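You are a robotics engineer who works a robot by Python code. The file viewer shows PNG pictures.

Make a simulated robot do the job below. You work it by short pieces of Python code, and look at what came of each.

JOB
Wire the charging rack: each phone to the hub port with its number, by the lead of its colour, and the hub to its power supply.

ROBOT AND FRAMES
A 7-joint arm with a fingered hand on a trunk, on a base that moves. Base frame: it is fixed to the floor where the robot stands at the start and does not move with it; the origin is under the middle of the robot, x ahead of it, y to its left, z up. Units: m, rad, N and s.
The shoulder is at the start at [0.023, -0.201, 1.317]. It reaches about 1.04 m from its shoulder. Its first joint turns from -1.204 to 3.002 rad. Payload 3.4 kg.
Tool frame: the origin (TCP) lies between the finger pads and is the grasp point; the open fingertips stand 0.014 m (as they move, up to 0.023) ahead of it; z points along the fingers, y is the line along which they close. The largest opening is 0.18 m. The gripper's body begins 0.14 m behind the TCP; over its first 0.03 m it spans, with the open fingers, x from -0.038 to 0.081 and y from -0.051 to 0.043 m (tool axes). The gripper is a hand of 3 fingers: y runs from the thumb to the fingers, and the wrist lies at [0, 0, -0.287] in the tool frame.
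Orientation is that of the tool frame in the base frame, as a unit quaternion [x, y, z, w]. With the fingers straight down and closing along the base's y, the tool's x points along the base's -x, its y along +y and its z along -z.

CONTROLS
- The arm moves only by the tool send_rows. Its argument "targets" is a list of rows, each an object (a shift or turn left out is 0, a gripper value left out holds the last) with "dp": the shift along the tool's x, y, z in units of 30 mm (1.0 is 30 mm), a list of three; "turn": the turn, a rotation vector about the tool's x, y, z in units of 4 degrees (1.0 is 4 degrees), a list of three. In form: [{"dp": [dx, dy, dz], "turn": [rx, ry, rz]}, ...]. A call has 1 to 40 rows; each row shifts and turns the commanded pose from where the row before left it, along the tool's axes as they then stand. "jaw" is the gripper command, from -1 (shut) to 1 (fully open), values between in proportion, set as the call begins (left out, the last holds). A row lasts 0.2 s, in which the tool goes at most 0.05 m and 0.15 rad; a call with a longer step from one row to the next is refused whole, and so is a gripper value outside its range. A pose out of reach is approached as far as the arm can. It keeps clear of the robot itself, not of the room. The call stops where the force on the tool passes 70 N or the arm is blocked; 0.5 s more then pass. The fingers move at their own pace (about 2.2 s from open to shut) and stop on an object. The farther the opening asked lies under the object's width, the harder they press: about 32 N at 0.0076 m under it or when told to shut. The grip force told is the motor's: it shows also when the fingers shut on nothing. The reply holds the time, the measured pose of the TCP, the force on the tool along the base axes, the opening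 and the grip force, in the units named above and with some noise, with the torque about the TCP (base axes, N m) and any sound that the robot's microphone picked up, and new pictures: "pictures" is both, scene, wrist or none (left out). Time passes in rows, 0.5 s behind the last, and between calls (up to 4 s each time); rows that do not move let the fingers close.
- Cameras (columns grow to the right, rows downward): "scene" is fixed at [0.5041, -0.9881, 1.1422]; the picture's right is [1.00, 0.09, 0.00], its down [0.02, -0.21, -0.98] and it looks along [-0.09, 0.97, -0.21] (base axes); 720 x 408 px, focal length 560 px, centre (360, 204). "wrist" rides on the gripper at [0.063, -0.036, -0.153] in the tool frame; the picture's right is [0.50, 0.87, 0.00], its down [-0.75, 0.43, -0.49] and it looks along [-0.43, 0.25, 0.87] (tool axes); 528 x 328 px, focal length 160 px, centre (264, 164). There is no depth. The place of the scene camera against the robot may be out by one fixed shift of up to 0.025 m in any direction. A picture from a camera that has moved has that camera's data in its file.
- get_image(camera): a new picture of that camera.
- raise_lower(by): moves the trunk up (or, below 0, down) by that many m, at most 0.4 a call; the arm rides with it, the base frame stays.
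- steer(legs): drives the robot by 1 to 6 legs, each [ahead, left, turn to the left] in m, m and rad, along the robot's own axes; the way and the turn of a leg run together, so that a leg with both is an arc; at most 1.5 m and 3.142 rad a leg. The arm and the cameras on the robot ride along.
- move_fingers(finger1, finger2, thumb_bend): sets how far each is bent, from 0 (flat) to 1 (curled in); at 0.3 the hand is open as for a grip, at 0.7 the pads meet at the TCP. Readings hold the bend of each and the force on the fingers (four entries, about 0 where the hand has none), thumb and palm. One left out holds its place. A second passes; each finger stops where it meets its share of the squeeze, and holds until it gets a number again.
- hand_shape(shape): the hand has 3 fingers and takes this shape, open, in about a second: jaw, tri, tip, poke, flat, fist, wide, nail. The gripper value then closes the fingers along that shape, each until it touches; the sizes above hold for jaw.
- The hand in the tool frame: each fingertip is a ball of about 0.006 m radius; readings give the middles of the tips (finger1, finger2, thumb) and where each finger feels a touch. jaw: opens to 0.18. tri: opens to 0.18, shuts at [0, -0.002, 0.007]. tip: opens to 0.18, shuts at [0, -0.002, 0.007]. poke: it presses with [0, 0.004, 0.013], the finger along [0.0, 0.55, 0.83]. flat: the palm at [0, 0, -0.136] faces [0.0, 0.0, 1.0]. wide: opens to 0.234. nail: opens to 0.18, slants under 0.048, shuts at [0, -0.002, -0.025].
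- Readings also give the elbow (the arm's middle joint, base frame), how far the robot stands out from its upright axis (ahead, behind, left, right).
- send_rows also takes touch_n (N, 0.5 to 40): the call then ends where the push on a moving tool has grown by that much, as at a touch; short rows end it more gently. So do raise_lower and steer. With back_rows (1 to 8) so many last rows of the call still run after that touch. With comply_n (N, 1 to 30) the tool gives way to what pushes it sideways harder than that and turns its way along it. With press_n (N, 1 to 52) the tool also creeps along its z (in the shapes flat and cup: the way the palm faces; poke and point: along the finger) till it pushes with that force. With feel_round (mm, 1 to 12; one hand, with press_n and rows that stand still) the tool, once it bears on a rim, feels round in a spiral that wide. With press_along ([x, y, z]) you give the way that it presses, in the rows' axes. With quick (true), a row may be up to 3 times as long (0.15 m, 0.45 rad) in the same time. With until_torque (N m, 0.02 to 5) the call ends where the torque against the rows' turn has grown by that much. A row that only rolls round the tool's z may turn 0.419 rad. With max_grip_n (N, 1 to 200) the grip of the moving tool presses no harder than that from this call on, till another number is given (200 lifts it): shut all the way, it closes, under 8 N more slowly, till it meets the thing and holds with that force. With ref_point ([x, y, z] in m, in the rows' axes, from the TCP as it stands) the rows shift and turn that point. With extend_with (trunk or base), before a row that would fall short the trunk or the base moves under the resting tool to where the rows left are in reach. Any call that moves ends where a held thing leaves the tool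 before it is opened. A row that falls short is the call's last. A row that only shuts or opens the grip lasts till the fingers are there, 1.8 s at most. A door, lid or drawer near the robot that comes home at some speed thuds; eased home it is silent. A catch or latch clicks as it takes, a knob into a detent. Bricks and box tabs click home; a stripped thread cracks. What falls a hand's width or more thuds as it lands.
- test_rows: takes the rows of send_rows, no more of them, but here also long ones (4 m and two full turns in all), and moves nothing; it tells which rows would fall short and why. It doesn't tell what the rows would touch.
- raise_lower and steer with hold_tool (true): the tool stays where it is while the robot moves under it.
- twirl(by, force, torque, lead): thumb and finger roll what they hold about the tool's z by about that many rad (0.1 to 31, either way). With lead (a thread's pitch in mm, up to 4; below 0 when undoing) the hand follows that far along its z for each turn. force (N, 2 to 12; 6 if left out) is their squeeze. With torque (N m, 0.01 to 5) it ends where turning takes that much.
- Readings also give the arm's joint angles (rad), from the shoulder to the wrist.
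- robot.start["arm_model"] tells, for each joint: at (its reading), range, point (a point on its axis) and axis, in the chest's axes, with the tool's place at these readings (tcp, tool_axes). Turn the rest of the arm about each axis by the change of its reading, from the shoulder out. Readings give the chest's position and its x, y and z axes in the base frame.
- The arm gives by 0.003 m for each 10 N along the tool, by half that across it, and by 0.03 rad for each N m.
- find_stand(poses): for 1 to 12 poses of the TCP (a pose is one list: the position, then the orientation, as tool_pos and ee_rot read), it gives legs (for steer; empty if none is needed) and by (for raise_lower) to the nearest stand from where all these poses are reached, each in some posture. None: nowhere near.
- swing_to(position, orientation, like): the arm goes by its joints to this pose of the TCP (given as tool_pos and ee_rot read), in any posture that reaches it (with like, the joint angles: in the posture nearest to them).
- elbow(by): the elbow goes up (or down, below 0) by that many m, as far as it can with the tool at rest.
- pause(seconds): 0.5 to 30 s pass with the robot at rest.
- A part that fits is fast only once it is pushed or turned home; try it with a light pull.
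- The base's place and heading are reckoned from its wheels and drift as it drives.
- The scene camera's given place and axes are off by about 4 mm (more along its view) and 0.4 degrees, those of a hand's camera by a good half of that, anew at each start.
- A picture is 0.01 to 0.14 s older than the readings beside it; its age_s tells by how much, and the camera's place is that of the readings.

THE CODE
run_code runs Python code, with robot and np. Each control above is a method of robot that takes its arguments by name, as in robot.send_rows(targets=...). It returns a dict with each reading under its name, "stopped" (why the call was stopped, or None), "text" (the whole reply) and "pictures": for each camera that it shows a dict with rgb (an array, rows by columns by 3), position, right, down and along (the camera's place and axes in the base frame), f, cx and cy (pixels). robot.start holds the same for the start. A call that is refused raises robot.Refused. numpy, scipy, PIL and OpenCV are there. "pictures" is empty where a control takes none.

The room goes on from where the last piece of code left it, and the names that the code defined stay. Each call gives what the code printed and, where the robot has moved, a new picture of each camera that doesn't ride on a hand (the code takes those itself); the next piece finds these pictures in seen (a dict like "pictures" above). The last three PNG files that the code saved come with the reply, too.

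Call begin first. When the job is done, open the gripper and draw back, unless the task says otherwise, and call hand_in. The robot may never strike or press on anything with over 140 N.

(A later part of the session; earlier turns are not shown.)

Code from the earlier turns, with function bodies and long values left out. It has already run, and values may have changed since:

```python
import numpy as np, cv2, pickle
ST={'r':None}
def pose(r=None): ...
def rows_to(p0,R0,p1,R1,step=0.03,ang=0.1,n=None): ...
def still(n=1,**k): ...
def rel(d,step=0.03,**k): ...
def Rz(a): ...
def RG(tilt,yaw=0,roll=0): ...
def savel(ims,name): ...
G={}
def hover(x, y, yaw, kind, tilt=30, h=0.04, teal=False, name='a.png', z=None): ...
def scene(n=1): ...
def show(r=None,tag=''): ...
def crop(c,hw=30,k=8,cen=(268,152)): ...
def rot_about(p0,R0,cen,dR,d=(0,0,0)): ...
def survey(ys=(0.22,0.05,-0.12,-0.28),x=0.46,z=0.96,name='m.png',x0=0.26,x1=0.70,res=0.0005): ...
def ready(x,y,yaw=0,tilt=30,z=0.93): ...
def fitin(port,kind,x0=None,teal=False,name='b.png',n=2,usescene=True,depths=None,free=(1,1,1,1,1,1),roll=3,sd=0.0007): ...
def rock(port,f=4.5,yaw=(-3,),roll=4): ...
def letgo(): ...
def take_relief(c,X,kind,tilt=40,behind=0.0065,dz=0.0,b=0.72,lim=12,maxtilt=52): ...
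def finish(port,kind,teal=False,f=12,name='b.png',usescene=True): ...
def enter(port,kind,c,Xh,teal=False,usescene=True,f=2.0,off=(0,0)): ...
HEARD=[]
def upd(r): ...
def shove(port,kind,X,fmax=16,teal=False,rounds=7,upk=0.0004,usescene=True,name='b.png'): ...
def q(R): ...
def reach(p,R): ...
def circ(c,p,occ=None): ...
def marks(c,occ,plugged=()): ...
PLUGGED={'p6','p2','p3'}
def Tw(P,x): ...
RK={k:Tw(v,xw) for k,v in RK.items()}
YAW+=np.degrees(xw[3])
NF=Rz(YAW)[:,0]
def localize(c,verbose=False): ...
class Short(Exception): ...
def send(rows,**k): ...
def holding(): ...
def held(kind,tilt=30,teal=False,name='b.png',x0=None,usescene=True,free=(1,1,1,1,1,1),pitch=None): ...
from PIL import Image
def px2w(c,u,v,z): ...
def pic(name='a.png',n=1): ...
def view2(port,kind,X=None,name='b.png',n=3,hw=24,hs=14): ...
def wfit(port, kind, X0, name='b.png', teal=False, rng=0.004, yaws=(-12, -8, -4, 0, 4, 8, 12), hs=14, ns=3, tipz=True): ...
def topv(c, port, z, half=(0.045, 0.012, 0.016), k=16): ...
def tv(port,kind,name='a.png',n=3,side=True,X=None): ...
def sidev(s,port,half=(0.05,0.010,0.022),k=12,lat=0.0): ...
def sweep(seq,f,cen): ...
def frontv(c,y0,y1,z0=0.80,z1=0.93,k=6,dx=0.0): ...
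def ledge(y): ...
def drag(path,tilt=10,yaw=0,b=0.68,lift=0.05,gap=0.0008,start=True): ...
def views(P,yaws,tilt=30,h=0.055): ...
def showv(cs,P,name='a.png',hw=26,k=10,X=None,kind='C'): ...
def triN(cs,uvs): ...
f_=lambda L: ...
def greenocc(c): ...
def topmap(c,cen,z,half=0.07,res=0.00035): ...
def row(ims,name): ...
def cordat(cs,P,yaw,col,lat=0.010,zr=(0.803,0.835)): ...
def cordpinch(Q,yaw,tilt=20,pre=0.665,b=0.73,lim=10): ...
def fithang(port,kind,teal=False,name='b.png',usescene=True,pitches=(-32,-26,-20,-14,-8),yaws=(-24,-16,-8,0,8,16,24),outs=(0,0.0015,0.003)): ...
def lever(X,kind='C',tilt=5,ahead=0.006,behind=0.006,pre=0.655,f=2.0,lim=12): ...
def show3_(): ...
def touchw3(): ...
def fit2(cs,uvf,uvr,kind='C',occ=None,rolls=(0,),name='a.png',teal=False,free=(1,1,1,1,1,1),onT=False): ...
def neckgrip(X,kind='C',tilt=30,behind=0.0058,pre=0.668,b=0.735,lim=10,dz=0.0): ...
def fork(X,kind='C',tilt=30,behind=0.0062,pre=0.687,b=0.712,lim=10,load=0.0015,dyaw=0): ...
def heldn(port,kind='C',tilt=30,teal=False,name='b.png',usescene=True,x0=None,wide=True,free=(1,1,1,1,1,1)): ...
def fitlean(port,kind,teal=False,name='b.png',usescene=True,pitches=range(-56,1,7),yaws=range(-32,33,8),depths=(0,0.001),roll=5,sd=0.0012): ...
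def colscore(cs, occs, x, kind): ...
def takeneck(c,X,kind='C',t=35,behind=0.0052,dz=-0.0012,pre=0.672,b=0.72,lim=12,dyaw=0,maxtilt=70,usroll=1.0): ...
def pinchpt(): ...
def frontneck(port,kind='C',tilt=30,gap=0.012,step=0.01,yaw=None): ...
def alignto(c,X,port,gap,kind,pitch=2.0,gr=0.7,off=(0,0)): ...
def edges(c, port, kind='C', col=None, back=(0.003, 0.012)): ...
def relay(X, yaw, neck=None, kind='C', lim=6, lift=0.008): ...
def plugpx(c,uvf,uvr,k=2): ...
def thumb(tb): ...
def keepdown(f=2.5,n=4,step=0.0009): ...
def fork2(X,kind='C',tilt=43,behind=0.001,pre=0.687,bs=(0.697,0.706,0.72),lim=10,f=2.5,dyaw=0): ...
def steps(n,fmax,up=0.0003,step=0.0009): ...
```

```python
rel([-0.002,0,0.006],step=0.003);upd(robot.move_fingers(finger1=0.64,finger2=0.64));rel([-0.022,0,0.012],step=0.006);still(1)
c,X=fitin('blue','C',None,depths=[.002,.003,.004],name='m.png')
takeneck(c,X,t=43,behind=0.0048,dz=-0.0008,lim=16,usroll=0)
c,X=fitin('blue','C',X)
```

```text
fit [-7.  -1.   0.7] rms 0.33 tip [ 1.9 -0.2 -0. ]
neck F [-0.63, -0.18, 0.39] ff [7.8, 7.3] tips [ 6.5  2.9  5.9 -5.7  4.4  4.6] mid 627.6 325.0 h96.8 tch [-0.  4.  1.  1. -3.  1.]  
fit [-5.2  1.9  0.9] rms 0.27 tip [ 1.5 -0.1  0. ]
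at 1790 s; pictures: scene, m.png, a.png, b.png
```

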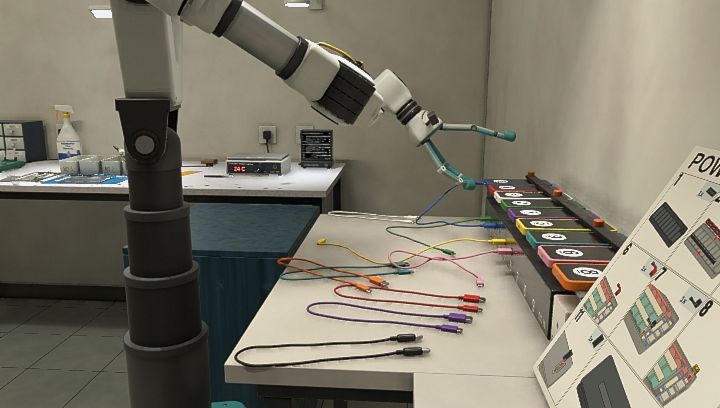

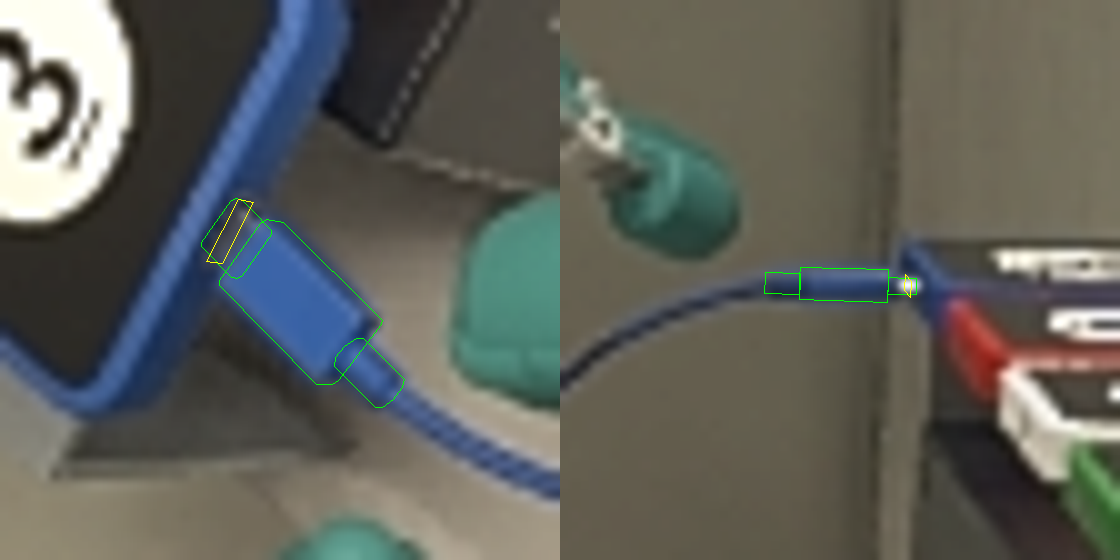

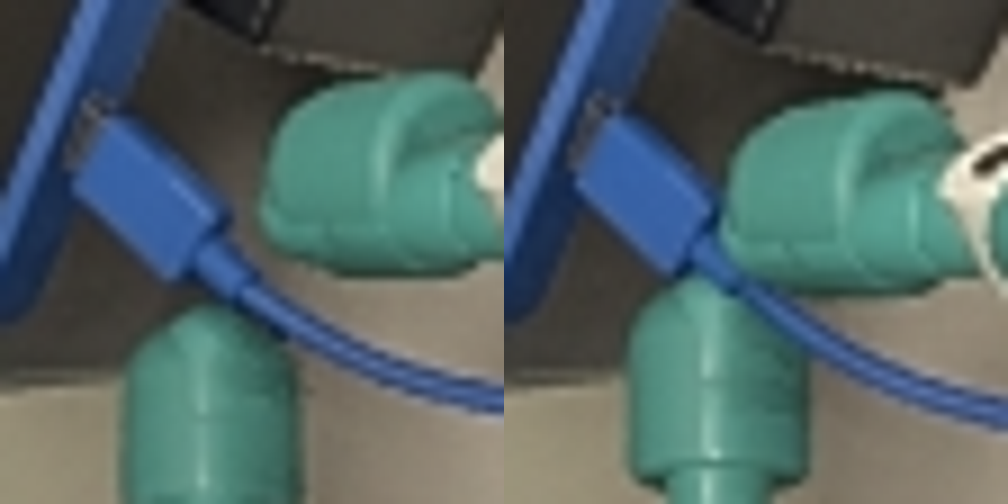

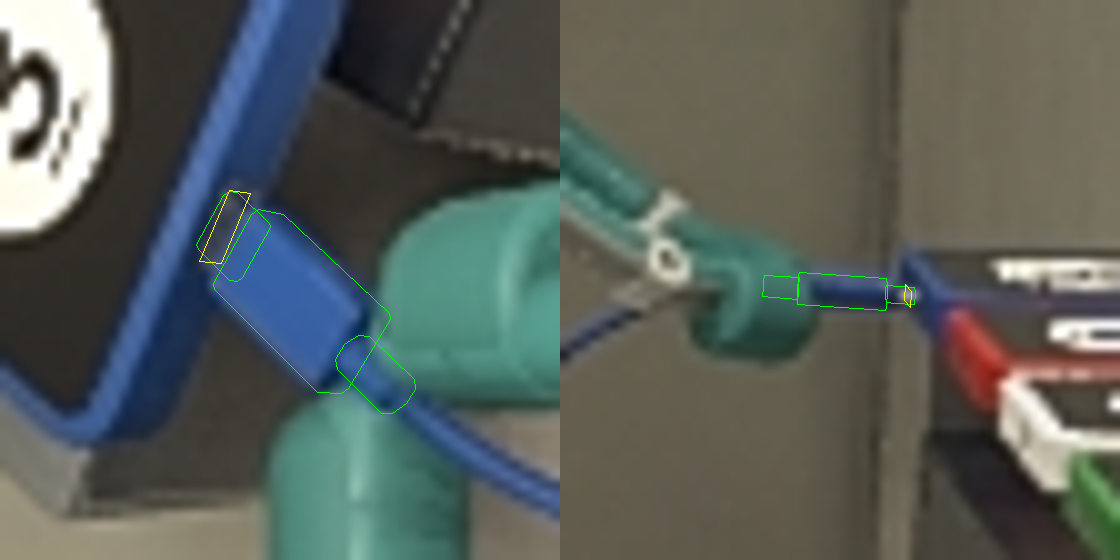

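```python
p1,R1=rot_about(c['p'],c['R'],RK['blue']+NF*0.001,Rz(YAW-X[3]))
send(rows_to(c['p'],c['R'],p1+NF*0.001,R1,step=0.002,ang=0.02));show(wait())
steps(6,8,up=0.0004)
c,X=fitin('blue','C',None,depths=[.001,.002,.003,.004,.005,.006])
```

```text
F [-1.0, 0.23, -0.4] ff [7.8, 7.5] tips [ 6.7  3.7  5.3 -5.7  3.4  6. ] mid 629.2 320.5 h95.7 tch [ 1.  3.  1.  0. -3.  1.]  
p0 F [-1.51, -0.54, -0.06] ff [8.0, 7.4] tips [ 6.7  3.7  5.3 -6.4  4.7  4.5] mid 628.6 322.0 h96.5 tch [ 1.  4.  1.  2. -5.  1.]  
p1 F [-2.43, -0.13, 0.22] ff [7.9, 7.7] tips [ 6.7  3.7  5.3 -5.4  4.9  6.6] mid 629.5 321.1 h95.7 tch [ 1.  4.  0. -1. -2.  2.]  
p2 F [-3.7, 0.39, -0.38] ff [8.4, 8.1] tips [ 7.6  4.8  5.6 -6.2  6.3  6.2] mid 629.3 321.5 h96.3 tch [ 0.  4.  1.  1. -4.  2.]  
p3 F [-4.68, 0.1, -0.38] ff [8.6, 7.9] tips [ 7.6  4.8  5.6 -5.5  6.3  5. ] mid 628.2 320.4 h97.8 tch [-0.  5.  0.  1. -3.  1.]  
p4 F [-5.87, -0.1, -0.43] ff [9.0, 8.4] tips [ 6.9  6.3  6.2 -5.5  6.3  5. ] mid 629.3 321.6 h95.7 tch [ 1.  3.  1.  1. -3.  1.]  
p5 F [-6.61, -0.45, -0.05] ff [9.4, 8.6] tips [ 6.9  6.3  6.2 -6.   7.   5. ] mid 629.4 322.2 h95.7 tch [ 0.  3.  1.  2. -5.  1.]  
fit [1.4 3.3 0.4] rms 0.25 tip [ 1.4 -0.1 -0. ]
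at 1798 s; pictures: scene, b.png
```

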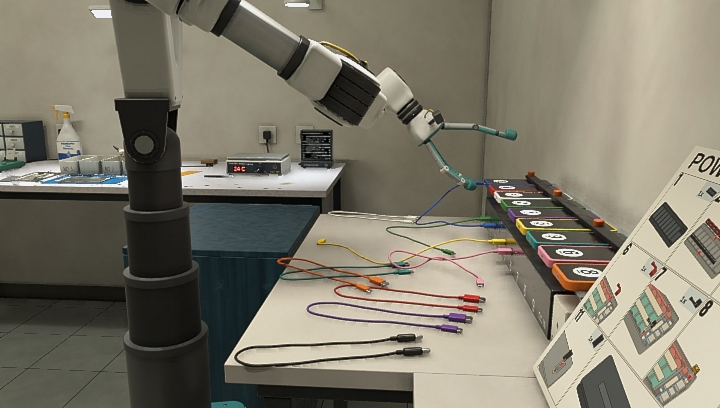

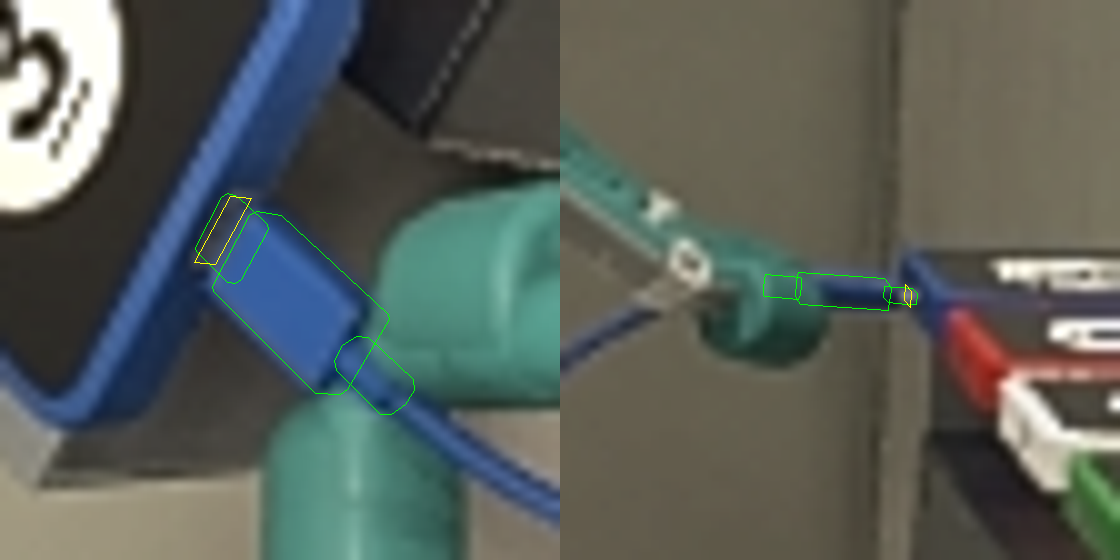

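```python
steps(8,13,up=0.00025)
c,X=fitin('blue','C',None,depths=[.001,.002,.003,.004,.005,.006])
c_=tv('blue','C','m.png')
```

```text
p0 F [-7.5, -0.57, -0.12] ff [10.1, 9.3] tips [ 7.1  7.3  6.5 -6.3  6.9  5.1] mid 630.4 323.3 h95.9 tch [ 0.  3.  1.  1. -5.  0.]  
p1 F [-7.79, -0.46, -0.14] ff [10.2, 9.7] tips [ 7.1  7.3  6.5 -6.3  6.9  5.1] mid 630.7 323.3 h96.1 tch [ 1.  3.  1.  1. -3. -0.]  
p2 F [-8.48, -0.6, 0.08] ff [9.9, 9.0] tips [ 7.2  8.3  6.  -5.9  6.9  5.7] mid 629.8 323.7 h95.9 tch [ 2.  3.  1. -0. -2. -0.]  
p3 F [-9.08, -0.74, -0.27] ff [9.4, 8.8] tips [ 8.1  8.8  6.  -5.   9.5  4.7] mid 629.2 322.2 h95.7 tch [ 2.  3.  1.  2. -3.  0.]  
p4 F [-10.32, -0.36, 0.16] ff [9.7, 9.0] tips [ 8.1  8.8  6.  -5.   9.5  4.7] mid 629.1 321.4 h94.9 tch [ 1.  3.  0.  2. -3. -0.]  
p5 F [-10.28, -0.22, -0.21] ff [9.8, 9.4] tips [ 8.1  8.8  6.  -4.9 10.   5.4] mid 629.5 320.8 h94.7 tch [ 0.  3.  0.  2. -3.  1.]  
p6 F [-10.68, -0.15, -0.23] ff [10.1, 9.5] tips [ 8.1  8.8  6.  -4.9 10.   5.4] mid 631.8 321.7 h96.2 tch [ 0.  4.  0.  2. -3.  1.]  
   >> heard: snap
p7 F [-8.61, -0.15, -0.85] ff [8.3, 9.1] tips [ 8.1  8.8  6.  -5.1  9.   4.9] mid 632.7 320.7 h96.5 tch [ 0.  2.  0.  1. -2.  0.]  
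fit [2.4 3.8 0.5] rms 0.28 tip [ 4.8 -0.1 -0.2]
at 1805 s; pictures: scene, b.png, m.png
```

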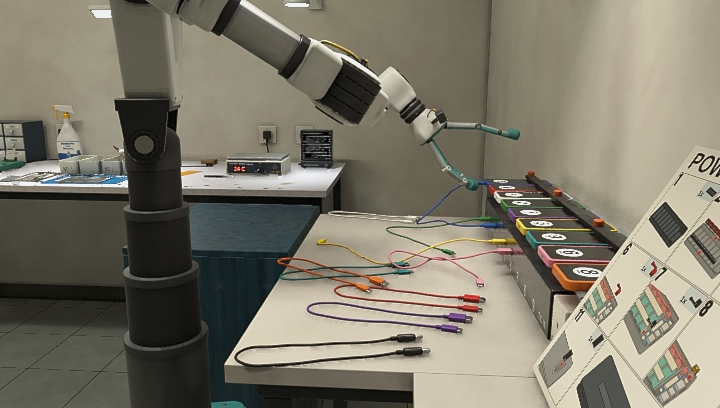

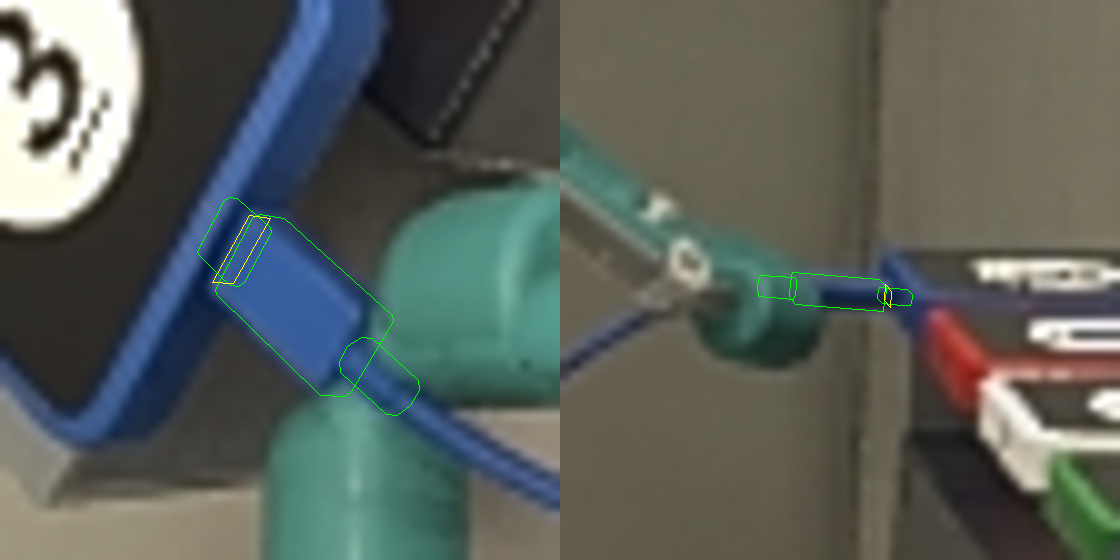

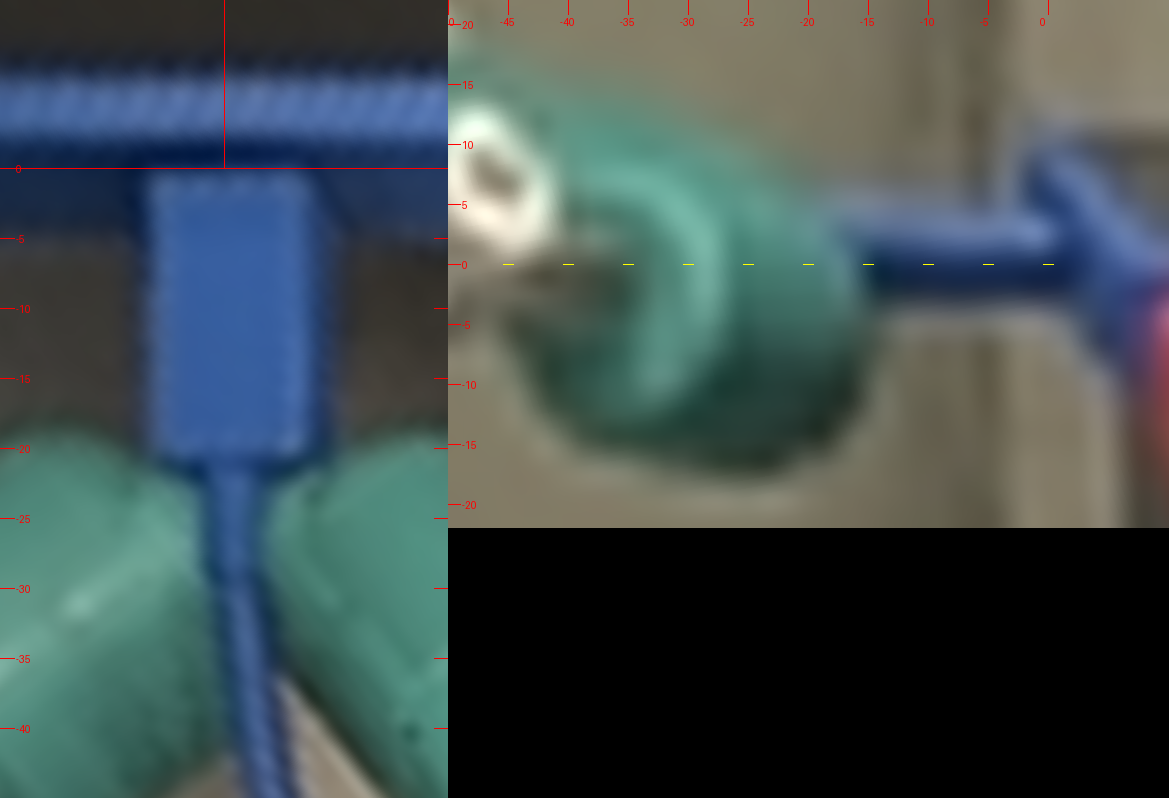

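```python
def release(F=None):
    F=-ST['r']['mean force'][0] if F is None else F
    if F>2: rel(-NF*0.00055*F+[0,0,-0.00022*F],step=0.002)
    show(wait(),'eased');upd(robot.move_fingers(finger1=0.645,finger2=0.645));rel([-0.002,0,0.02],step=0.005);rel([-0.01,0,0.015],step=0.008);still(1)
steps(2,10.5,up=0.0002)
release();PLUGGED.add('blue')
c_=tv('blue','C','m.png')
rel([-0.04,-0.02,0.03],step=0.015)
survey(ys=(0.25,0.08),name='a.png')
```

```text
p0 F [-8.51, 0.05, -0.58] ff [8.6, 9.5] tips [ 8.1  8.8  6.  -5.1  9.   4.9] mid 633.3 321.1 h96.1 tch [ 0.  3.  0.  2. -4.  0.]  
p1 F [-10.64, -0.32, -0.22] ff [9.6, 9.8] tips [ 8.1  8.8  6.  -4.8  9.6  4.6] mid 633.3 321.2 h95.8 tch [ 1.  4.  0.  2. -2. -1.]  
eased F [-3.33, 0.16, -0.81] ff [6.9, 7.5] tips [ 7.6  6.6  6.  -6.3  7.6  5.3] mid 632.9 322.0 h95.8 tch [-1.  4.  1.  1. -4.  1.]
at 1824 s; pictures: scene, m.png, a.png
```

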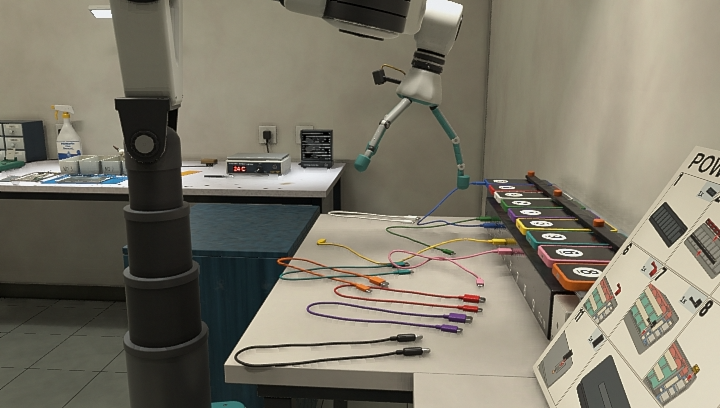

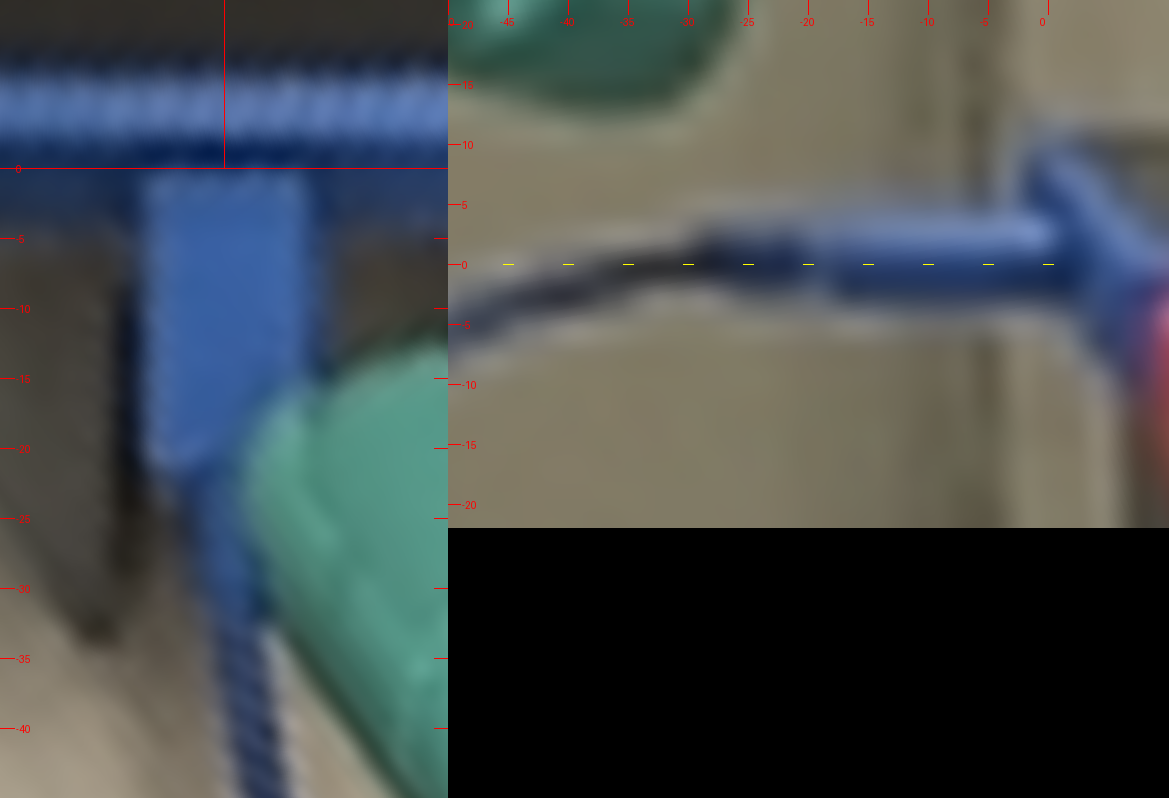

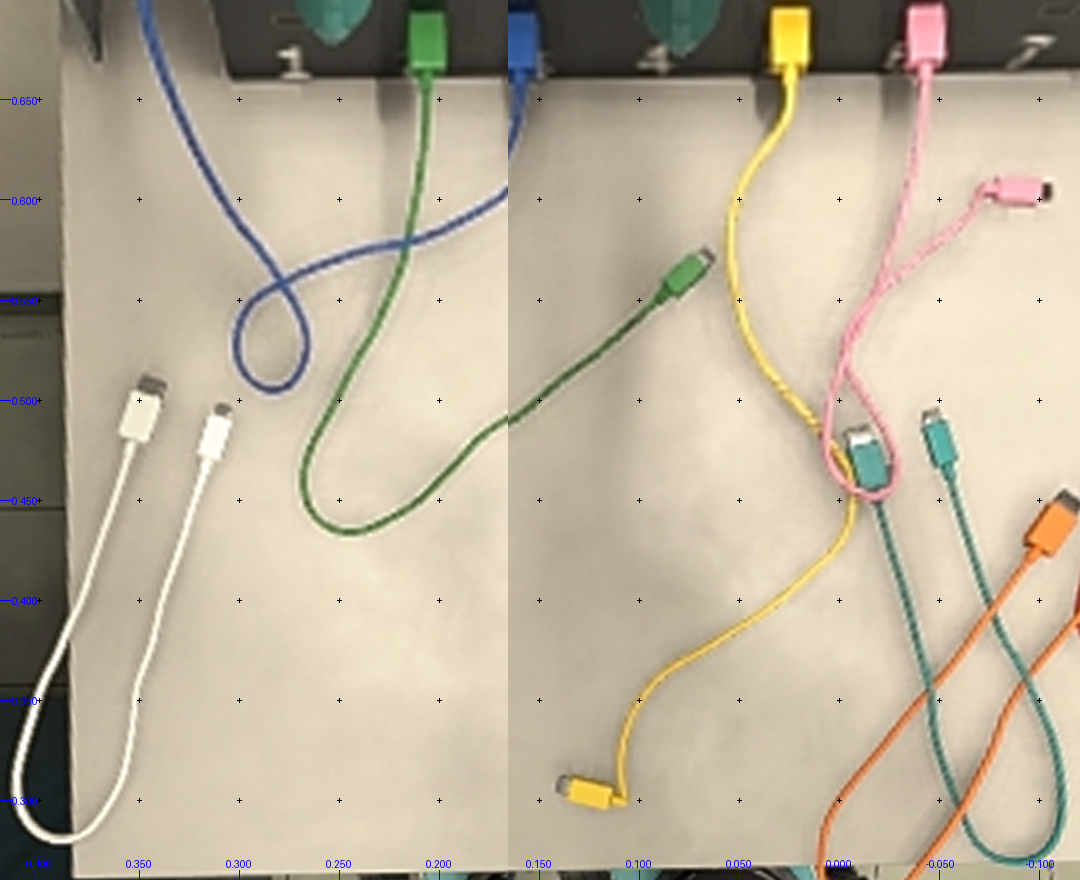

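```python
G['col']='white'
print(reach(np.array([0.475,0.353,0.815]),RG(43,-17)))
ready(0.49,0.345,-17,30,z=0.92)
X=hover(0.491,0.349,-17,'A')
```

```text
every row is in reach
plug [  0.5018   0.3472   0.8048 -18.8505   0.       0.    ] rms 0.27 mid [0.4912 0.3508 0.8048] joints [1.356, -0.243, -2.023, 1.354, 1.016, -1.491, -0.81]
at 1836 s; pictures: scene, a.png
```

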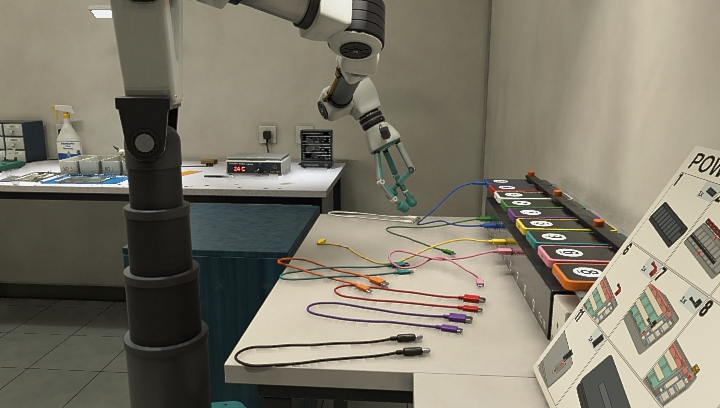

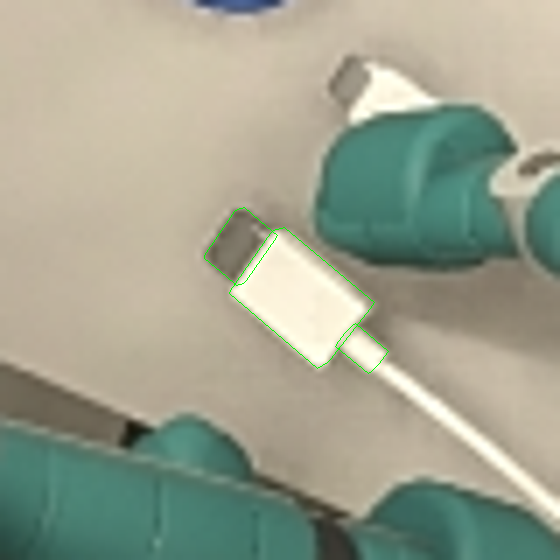

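```python
import inspect, types
fs=[k for k,v in globals().items() if isinstance(v,types.FunctionType)]
out=[]
for k in fs:
    try:
        s=str(inspect.signature(globals()[k]))
        if len(s)>170: s=s[:170]+'...'
        out.append(k+s)
    except Exception as e: out.append(k+'?')
print(' | '.join(out))
print(list(G.keys()))
```

```text
ray(c, u, v) | proj(c, p) | onplane(c, u, v, val, ax=2) | tri(obs) | save(c, name, box=None, k=2, grid=0) | upd(r) | pose(r=None) | brief(r=None, tag='') | rows_to(p0, R0, p1, R1, step=0.03, ang=0.1, n=None) | send(rows, **k) | still(n=1, **k) | goto(p=None, R=None, step=0.03, ang=0.1, check=False, **k) | rel(d, step=0.03, **k) | wr() | sc() | Rz(a) | Ry(a) | Rx(a) | un(c, u, v, k=3, box=(0, 0)) | views(P, yaws, tilt=30, h=0.055) | op(i, u, v, z) | f(c, x, kind) | RG(tilt, yaw=0, roll=0) | tips(r=None) | rect(c, x0, x1, y0, y1, z=0.805, res=0.001) | gridmap(a, x1, y1, res, name, step=0.05, lines=False) | mosaic(cs, x0=0.24, x1=0.7, y0=-0.42, y1=0.42, res=0.0005) | shot() | camR(c) | patch(c, p, eu, ev, hw, hh, res, img=None) | least_squares(fun, x0, jac='2-point', bounds=(-inf, inf), method='trf', ftol=1e-08, xtol=1e-08, gtol=1e-08, x_scale=None, loss='linear', f_scale=1.0, diff_step=None, tr_solver=None, t... | poly(pts) | gray(a) | visible(c, p, eu, ev, hw, hh, mask=None) | peak(s) | pixsig(c, p, eu, ev) | match(c, p, eu, ev, tmpl, res, srch=0.004, blur=0.5, chan=<function gray at 0x7fbafc8f80e0>) | gridt(hw, hh, res=0.00025) | circchan(a) | collect(cams, FE) | m2w(u, v, x1=0.7, y1=0.42, res=0.0005, z=0.805) | sat(a) | adj(c, x, dj=None) | BA(cams, ob, P1, sp=None, sr=None) | rackpts(s) | BA2(cams, ob, P1, sp, sr, usetool=False) | mkcam(p, R, rgb) | look(n=1) | toolcam(c) | fing(f=None, t=None, f2=None) | wait(s=0.5) | show(r=None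, tag='') | views2(tag, cen=None, k=8, hw=55) | PR(x) | prism(x0, x1, sec, lab, nstrip=1) | rsec(w, h, b) | model(kind, d=None) | render(c, x, M, box, ss=6, sig=0.5) | tealmask(a) | outline(c, x, kind) | gn(fun, x, steps, it=6, after=None) | fitplug(cs, x, kind, occs=None, free=(1, 1, 0, 1, 0, 0), prior=None, pads=(5, 3), it=4) | occ_teal(c) | overlay(c, x, kind, hw=30, k=10, extra=(), cen=None) | savel(ims, name) | recal(c) | dimfit(kind, x0, sel) | pin_t(kind) | hover(x, y, yaw, kind, tilt=30, h=0.04, teal=False, name='a.png', z=None) | refit(x, y, yaw, kind, teal=False, name='a.png', z=None, yaws=(-16, -8, 0, 8, 16), free=(1, 1, 0, 1, 0, 0)) | occ_geo(c) | descend(back=0.0125, tilt=30, pre=None, dyaw=0, touch=2.5) | inhand(c, kind, x0=None, teal=False, free=(1, 1, 1, 1, 0, 0), tilt=30) | touchw(r=None) | scene(n=1) | coarse(cs, x, kind, occs, rng=(0.005, 0.002, 0.0), yaws=(0,), step=0.001) | moveplug(c, X, port, gap, kind, gain=(1, 0.7, 0.7), off=(0, 0), **k) | predicted(c) | portbox(port) | tiprel(X, port, kind) | state(port, kind, name='b.png', n=2, hw=32) | localize(c, verbose=False) | crop(c, hw=30, k=8, cen=(268, 152)) | path_rows(p0, R0, poses) | rot_about(p0, R0, cen, dR, d=(0, 0, 0)) | occ_face(c, port, depth=0.001) | tipprior(port, kind, sd=0.0007, roll=3) | regrasp(c, X, kind, back=0.015, tilt=30, dz=0.0, b=None, pre=None, lim=12) | fitin(port, kind, x0=None, teal=False, name='b.png', n=2, usescene=True, depths=None, free=(1, 1, 1, 1, 1, 1), roll=3, sd=0.0007) | take_relief(c, X, kind, tilt=40, behind=0.0065, dz=0.0, b=0.72, lim=12, maxtilt=52) | straighten(c, X, port, press=2, gp=1.0) | survey(ys=(0.22, 0.05, -0.12, -0.28), x=0.46, z=0.96, name='m.png', x0=0.26, x1=0.7, res=0.0005) | mp(u, v) | ready(x, y, yaw=0, tilt=30, z=0.93) | find(c, x, y, yaw, kind,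 teal=False, rng=0.004, yaws=(-20, -10, 0, 10, 20), z=None) | show3(r=None, tag='') | pinch(kind, tilt=30, back=None, dh=0, b=None, lim=8, pre=None, dyaw=0) | held(kind, tilt=30, teal=False, name='b.png', x0=None, usescene=True, free=(1, 1, 1, 1, 1, 1), pitch=None) | force_rows(rows, **k) | moveto(p, R=None, step=0.01, ang=0.05, tol=0.0005, n=3, **k) | putdown() | tipto(i, p, R, **k) | front(port, kind, tilt=30, gap=0.022, step=0.012) | reheld(port, kind, tilt=30, teal=False, name='b.png', usescene=True, free=(1, 1, 1, 1, 0, 0)) | approach(port, kind, c, X, gap=0.0022, off=(0, 0), tol=0.45, n=4) | probe(port, kind, X, f=2.0) | wiggle(rad=0.001, f=2.0, n=12, cen=(0, 0)) | pushto(f, n=8, up=0.00025, step=0.001) | rock(port, f=4.5, yaw=(-3,), roll=4) | letgo() | shove(port, kind, X, fmax=16, teal=False, rounds=7, upk=0.0004, usescene=True, name='b.png') | finish(port, kind, teal=False, f=12, name='b.png', usescene=True) | enter(port, kind, c, Xh, teal=False, usescene=True, f=2.0, off=(0, 0)) | q(R) | reach(p, R) | circ(c, p, occ=None) | marks(c, occ, plugged=()) | Tw(P, x) | holding() | px2w(c, u, v, z) | drag(path, tilt=10, yaw=0, b=0.68, lift=0.05, gap=0.0008, start=True) | pic(name='a.png', n=1) | view2(port, kind, X=None, name='b.png', n=3, hw=24, hs=14) | wfit(port, kind, X0, name='b.png', teal=False, rng=0.004, yaws=(-12, -8, -4, 0, 4, 8, 12), hs=14, ns=3, tipz=True) | topv(c, port, z, half=(0.045, 0.012, 0.016), k=16) | tv(port, kind, name='a.png', n=3, side=True, X=None) | sidev(s, port, half=(0.05, 0.01, 0.022), k=12, lat=0.0) | sweep(seq, f, cen) | frontv(c, y0, y1, z0=0.8, z1=0.93, k=6, dx=0.0) | ledge(y) | showv(cs, P, name='a.png', hw=26, k=10, X=None, kind='C') | triN(cs, uvs) | f_(L) | greenocc(c) | topmap(c, cen, z, half=0.07, res=0.00035) | row(ims, name) |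 cordat(cs, P, yaw, col, lat=0.01, zr=(0.803, 0.835)) | cordpinch(Q, yaw, tilt=20, pre=0.665, b=0.73, lim=10) | fithang(port, kind, teal=False, name='b.png', usescene=True, pitches=(-32, -26, -20, -14, -8), yaws=(-24, -16, -8, 0, 8, 16, 24), outs=(0, 0.0015, 0.003)) | lever(X, kind='C', tilt=5, ahead=0.006, behind=0.006, pre=0.655, f=2.0, lim=12) | show3_() | touchw3() | fit2(cs, uvf, uvr, kind='C', occ=None, rolls=(0,), name='a.png', teal=False, free=(1, 1, 1, 1, 1, 1), onT=False) | neckgrip(X, kind='C', tilt=30, behind=0.0058, pre=0.668, b=0.735, lim=10, dz=0.0) | fork(X, kind='C', tilt=30, behind=0.0062, pre=0.687, b=0.712, lim=10, load=0.0015, dyaw=0) | pinchpt() | frontneck(port, kind='C', tilt=30, gap=0.012, step=0.01, yaw=None) | heldn(port, kind='C', tilt=30, teal=False, name='b.png', usescene=True, x0=None, wide=True, free=(1, 1, 1, 1, 1, 1)) | fitlean(port, kind, teal=False, name='b.png', usescene=True, pitches=range(-56, 1, 7), yaws=range(-32, 33, 8), depths=(0, 0.001), roll=5, sd=0.0012) | colscore(cs, occs, x, kind) | takeneck(c, X, kind='C', t=35, behind=0.0052, dz=-0.0012, pre=0.672, b=0.72, lim=12, dyaw=0, maxtilt=70, usroll=1.0) | alignto(c, X, port, gap, kind, pitch=2.0, gr=0.7, off=(0, 0)) | edges(c, port, kind='C', col=None, back=(0.003, 0.012)) | relay(X, yaw, neck=None, kind='C', lim=6, lift=0.008) | plugpx(c, uvf, uvr, k=2) | thumb(tb) | keepdown(f=2.5, n=4, step=0.0009) | fork2(X, kind='C', tilt=43, behind=0.001, pre=0.687, bs=(0.697, 0.706, 0.72), lim=10, f=2.5, dyaw=0) | steps(n, fmax, up=0.0003, step=0.0009) | release(F=None)
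['c', 'X', 'kind', 'rel', 'sv', 'map', 'pre', 'snap', 'lv', 'c0', 'c1', 'col', 'low', 'tilt']
at 1836 s; pictures: none, as the robot has not moved
```

```python
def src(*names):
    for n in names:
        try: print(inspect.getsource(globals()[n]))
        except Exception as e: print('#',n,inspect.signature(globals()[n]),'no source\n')
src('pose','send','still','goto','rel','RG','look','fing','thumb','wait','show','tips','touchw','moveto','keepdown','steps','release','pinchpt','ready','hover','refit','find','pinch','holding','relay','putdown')
```

```text
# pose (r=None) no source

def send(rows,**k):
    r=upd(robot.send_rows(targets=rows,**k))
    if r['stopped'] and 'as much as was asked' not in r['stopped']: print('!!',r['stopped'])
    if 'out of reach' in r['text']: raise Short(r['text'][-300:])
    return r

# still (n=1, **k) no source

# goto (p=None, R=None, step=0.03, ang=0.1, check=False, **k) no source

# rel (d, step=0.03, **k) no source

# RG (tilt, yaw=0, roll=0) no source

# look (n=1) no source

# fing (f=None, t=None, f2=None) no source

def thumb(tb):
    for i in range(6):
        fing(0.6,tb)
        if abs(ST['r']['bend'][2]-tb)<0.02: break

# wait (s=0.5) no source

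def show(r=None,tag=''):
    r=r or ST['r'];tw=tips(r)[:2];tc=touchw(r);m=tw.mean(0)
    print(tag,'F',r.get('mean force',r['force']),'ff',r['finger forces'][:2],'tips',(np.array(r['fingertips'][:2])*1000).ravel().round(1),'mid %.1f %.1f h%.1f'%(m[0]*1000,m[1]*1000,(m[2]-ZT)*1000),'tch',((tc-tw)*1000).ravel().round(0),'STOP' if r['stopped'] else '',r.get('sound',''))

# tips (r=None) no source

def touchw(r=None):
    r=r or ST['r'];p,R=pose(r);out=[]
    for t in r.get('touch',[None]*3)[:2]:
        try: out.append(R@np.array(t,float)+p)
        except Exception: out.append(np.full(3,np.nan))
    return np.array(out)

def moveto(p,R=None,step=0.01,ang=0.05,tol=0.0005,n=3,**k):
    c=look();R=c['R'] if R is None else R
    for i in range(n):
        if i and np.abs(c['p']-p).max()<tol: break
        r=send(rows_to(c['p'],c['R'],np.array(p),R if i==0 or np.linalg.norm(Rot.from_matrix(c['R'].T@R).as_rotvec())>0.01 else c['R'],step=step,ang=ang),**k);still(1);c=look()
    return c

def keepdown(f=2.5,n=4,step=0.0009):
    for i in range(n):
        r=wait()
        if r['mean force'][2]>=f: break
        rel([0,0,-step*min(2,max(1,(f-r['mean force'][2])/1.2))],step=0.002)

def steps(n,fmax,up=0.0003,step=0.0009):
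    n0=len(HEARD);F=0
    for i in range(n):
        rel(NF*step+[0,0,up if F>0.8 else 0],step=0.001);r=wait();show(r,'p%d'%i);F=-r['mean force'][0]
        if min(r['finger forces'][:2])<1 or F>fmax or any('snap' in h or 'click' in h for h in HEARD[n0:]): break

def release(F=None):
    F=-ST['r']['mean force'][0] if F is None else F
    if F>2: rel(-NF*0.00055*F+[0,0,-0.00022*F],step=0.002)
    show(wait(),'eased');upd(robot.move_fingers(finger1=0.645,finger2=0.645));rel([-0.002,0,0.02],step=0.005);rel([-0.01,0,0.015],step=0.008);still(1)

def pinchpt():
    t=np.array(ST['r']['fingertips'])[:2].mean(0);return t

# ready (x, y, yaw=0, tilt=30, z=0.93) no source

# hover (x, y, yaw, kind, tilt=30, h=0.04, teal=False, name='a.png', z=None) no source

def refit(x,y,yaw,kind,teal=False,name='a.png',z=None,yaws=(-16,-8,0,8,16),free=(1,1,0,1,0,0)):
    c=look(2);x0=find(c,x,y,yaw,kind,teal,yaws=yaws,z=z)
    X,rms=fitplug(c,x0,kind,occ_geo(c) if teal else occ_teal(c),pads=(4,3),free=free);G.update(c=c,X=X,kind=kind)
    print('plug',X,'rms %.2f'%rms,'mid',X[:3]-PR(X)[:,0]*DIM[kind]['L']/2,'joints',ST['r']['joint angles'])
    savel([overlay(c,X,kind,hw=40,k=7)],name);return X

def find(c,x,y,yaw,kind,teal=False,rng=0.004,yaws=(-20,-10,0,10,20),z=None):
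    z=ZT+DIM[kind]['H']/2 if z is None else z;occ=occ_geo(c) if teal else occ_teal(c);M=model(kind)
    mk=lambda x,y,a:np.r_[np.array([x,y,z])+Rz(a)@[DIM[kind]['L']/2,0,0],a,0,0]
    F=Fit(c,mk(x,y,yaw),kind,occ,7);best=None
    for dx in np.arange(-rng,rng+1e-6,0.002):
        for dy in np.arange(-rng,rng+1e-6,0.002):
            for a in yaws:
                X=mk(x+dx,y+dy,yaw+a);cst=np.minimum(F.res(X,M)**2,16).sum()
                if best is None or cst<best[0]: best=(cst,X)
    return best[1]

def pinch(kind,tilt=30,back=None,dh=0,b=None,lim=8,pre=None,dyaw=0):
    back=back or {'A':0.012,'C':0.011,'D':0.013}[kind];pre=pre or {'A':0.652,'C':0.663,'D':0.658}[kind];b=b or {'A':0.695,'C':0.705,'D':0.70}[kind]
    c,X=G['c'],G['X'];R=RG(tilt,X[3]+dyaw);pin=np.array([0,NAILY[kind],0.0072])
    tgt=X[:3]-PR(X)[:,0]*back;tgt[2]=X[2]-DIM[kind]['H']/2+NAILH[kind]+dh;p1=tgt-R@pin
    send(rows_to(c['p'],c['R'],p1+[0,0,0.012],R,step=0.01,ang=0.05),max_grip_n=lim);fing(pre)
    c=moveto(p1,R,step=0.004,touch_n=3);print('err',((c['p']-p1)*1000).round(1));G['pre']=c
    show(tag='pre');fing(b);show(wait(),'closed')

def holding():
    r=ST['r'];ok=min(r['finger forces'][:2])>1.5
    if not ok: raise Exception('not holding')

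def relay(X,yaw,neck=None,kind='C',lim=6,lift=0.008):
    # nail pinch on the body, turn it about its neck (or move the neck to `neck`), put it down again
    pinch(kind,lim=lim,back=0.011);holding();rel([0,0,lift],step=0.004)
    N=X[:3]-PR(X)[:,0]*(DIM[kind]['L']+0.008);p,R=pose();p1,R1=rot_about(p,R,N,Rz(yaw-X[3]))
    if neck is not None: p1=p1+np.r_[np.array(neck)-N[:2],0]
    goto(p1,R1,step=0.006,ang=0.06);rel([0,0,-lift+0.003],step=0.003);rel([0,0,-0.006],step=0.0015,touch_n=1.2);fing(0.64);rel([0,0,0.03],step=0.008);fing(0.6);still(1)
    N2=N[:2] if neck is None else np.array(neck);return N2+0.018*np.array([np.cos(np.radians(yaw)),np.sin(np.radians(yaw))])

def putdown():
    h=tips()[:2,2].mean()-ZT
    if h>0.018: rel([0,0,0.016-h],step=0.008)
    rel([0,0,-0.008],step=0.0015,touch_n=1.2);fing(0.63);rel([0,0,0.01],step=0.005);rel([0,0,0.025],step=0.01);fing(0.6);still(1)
at 1836 s; pictures: none, as the robot has not moved
```

```python
c=look(2); s=scene(1)
print(pose()[0], ST['r']['bend'])
Image.fromarray(c['rgb']).resize((1056,656),Image.LANCZOS).save('a.png')
Image.fromarray(s['rgb']).resize((1440,816),Image.LANCZOS).save('b.png')
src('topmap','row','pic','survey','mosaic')
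```

```text
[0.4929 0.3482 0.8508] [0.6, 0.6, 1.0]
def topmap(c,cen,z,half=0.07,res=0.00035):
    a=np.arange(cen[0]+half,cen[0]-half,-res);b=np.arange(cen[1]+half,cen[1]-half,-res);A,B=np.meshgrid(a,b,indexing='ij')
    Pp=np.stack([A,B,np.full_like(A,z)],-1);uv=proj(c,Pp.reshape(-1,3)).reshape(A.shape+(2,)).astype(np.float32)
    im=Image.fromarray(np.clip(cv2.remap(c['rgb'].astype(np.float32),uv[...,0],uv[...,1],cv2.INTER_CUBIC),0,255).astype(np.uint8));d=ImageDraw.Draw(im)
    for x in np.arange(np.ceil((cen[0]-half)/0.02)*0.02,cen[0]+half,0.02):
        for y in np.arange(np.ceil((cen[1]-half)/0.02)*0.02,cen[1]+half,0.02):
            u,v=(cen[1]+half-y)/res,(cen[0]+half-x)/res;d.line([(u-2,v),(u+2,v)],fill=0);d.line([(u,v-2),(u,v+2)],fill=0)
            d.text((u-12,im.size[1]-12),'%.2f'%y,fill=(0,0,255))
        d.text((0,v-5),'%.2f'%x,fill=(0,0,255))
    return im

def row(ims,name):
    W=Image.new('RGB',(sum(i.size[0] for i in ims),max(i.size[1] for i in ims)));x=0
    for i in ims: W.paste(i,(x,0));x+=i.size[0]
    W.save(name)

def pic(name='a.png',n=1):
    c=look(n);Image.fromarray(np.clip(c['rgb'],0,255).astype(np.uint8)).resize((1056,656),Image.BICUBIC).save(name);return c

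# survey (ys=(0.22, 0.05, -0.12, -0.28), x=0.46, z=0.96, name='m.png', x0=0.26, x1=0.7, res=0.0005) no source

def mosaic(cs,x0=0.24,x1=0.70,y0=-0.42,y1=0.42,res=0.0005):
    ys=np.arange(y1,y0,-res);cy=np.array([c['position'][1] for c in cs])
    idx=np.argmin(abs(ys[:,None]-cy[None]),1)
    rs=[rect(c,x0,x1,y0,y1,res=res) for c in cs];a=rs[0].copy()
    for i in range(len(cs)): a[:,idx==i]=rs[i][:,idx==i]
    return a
at 1836 s; pictures: a.png, b.png
```

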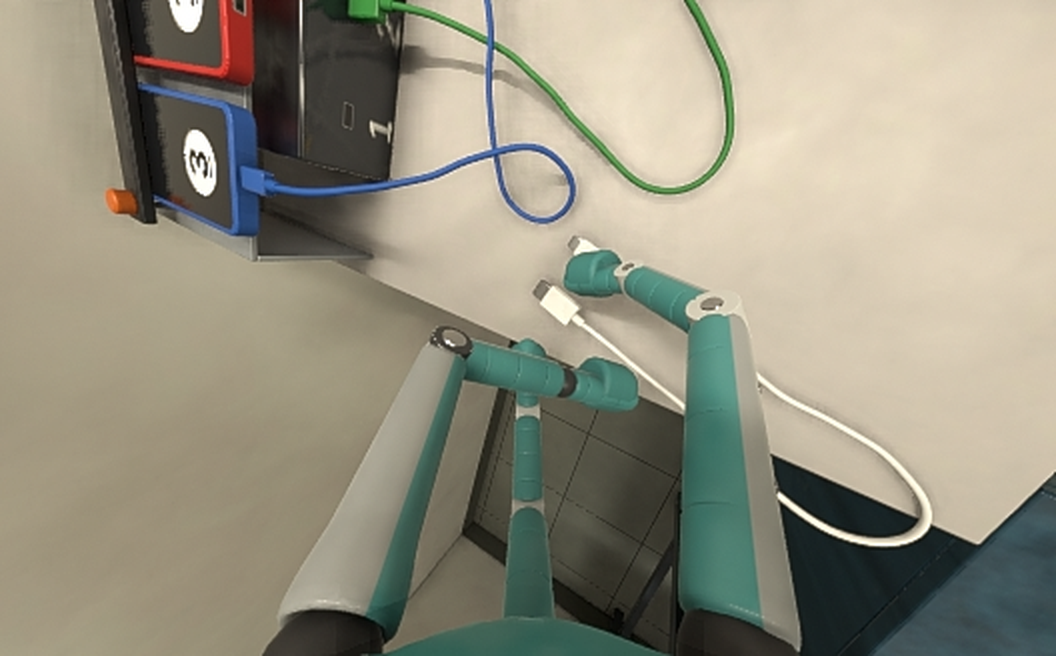

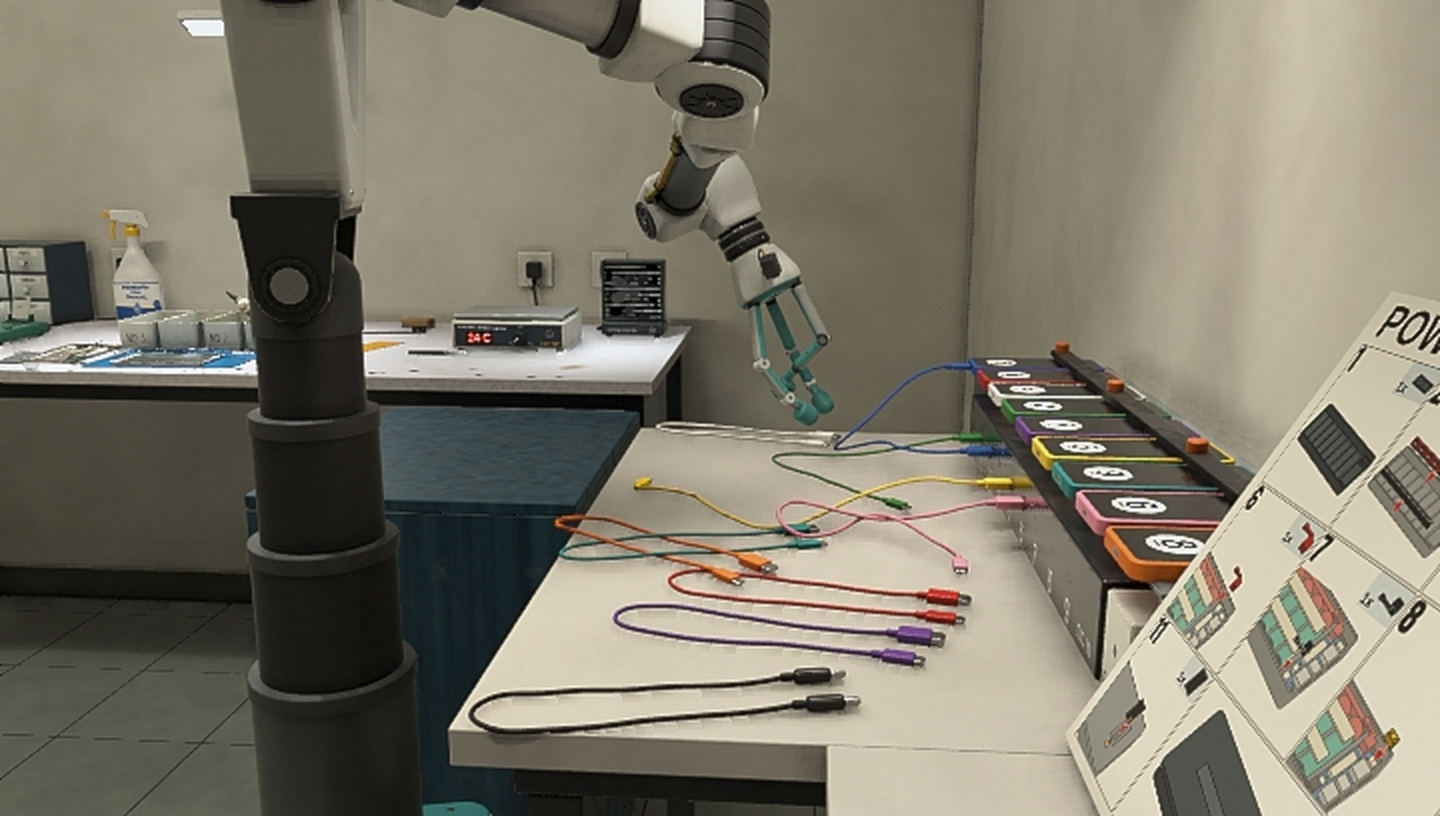

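```python
G['col']='white'
X=hover(0.482,0.312,-17,'C')
show()
```

```text
plug [  0.4911   0.311    0.8042 -17.5385   0.       0.    ] rms 0.27 mid [0.4815 0.314  0.8042] joints [1.372, -0.148, -2.026, 1.52, 0.983, -1.524, -0.742]
 F [0.27, -0.5, -0.03] ff [0.1, 0.0] tips [ 25.2  15.1   8.6 -25.2  14.    6.5] mid 476.7 313.7 h37.3 tch [nan nan nan nan nan nan]
at 1838 s; pictures: scene, a.png
```

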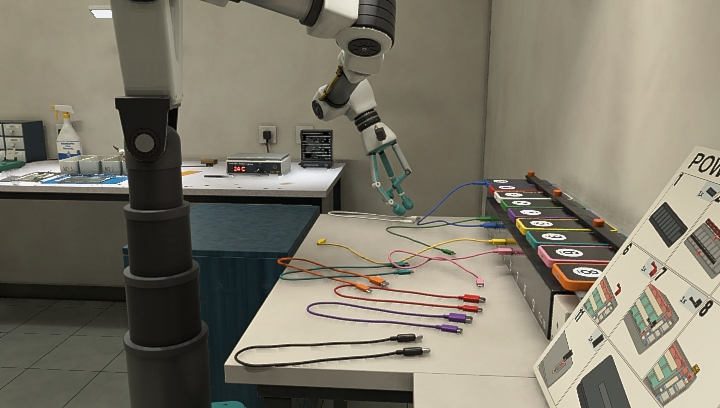

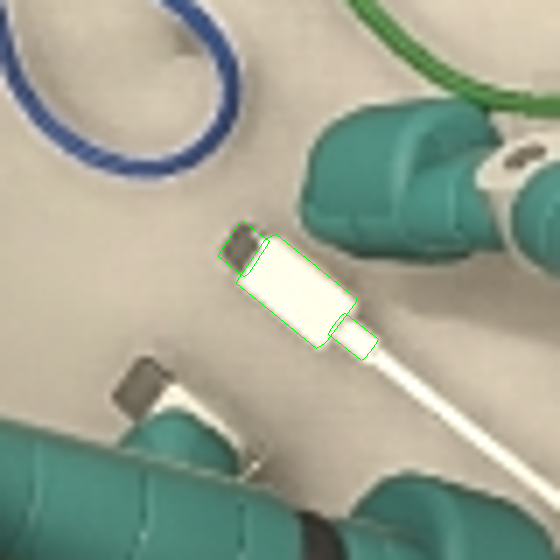

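```python
rel([0,0,0.02]); thumb(0.05)
fork2(X)
savel([crop(G['pre'],28,7),crop(G['c0'],28,7),crop(G['c1'],28,7)],'a.png')
```

```text
!! stopped in row 1: the held thing left the tool; the commanded pose is now the measured one
table F [0.2, -0.7, 2.4] ff [1.6, 0.8] tips [ 8.9  5.6  7.1 -9.   4.7  6.9] mid 468.8 318.5 h5.2 tch [ 4.  0. -5.  3. -2. -7.]  
b0.697 F [-1.82, 0.51, 3.11] ff [2.2, 2.6] tips [ 8.6  2.2  8.1 -5.4  3.4  8.4] mid 470.6 315.0 h5.2 tch [ 3.  1. -4.  1. -4. -5.]  
b0.706 F [0.04, 0.13, 3.73] ff [4.5, 2.9] tips [ 7.1  3.   8.5 -5.2  4.1  6.9] mid 470.7 316.2 h7.2 tch [ 2.  3. -4. -0. -4. -3.]  
closed F [-0.15, 0.02, 1.9] ff [5.3, 4.8] tips [ 5.   1.   6.5 -5.   0.2  7.1] mid 472.6 315.9 h8.7 tch [ 3.  0. -4.  1. -2. -5.]
at 1867 s; pictures: scene, a.png
```

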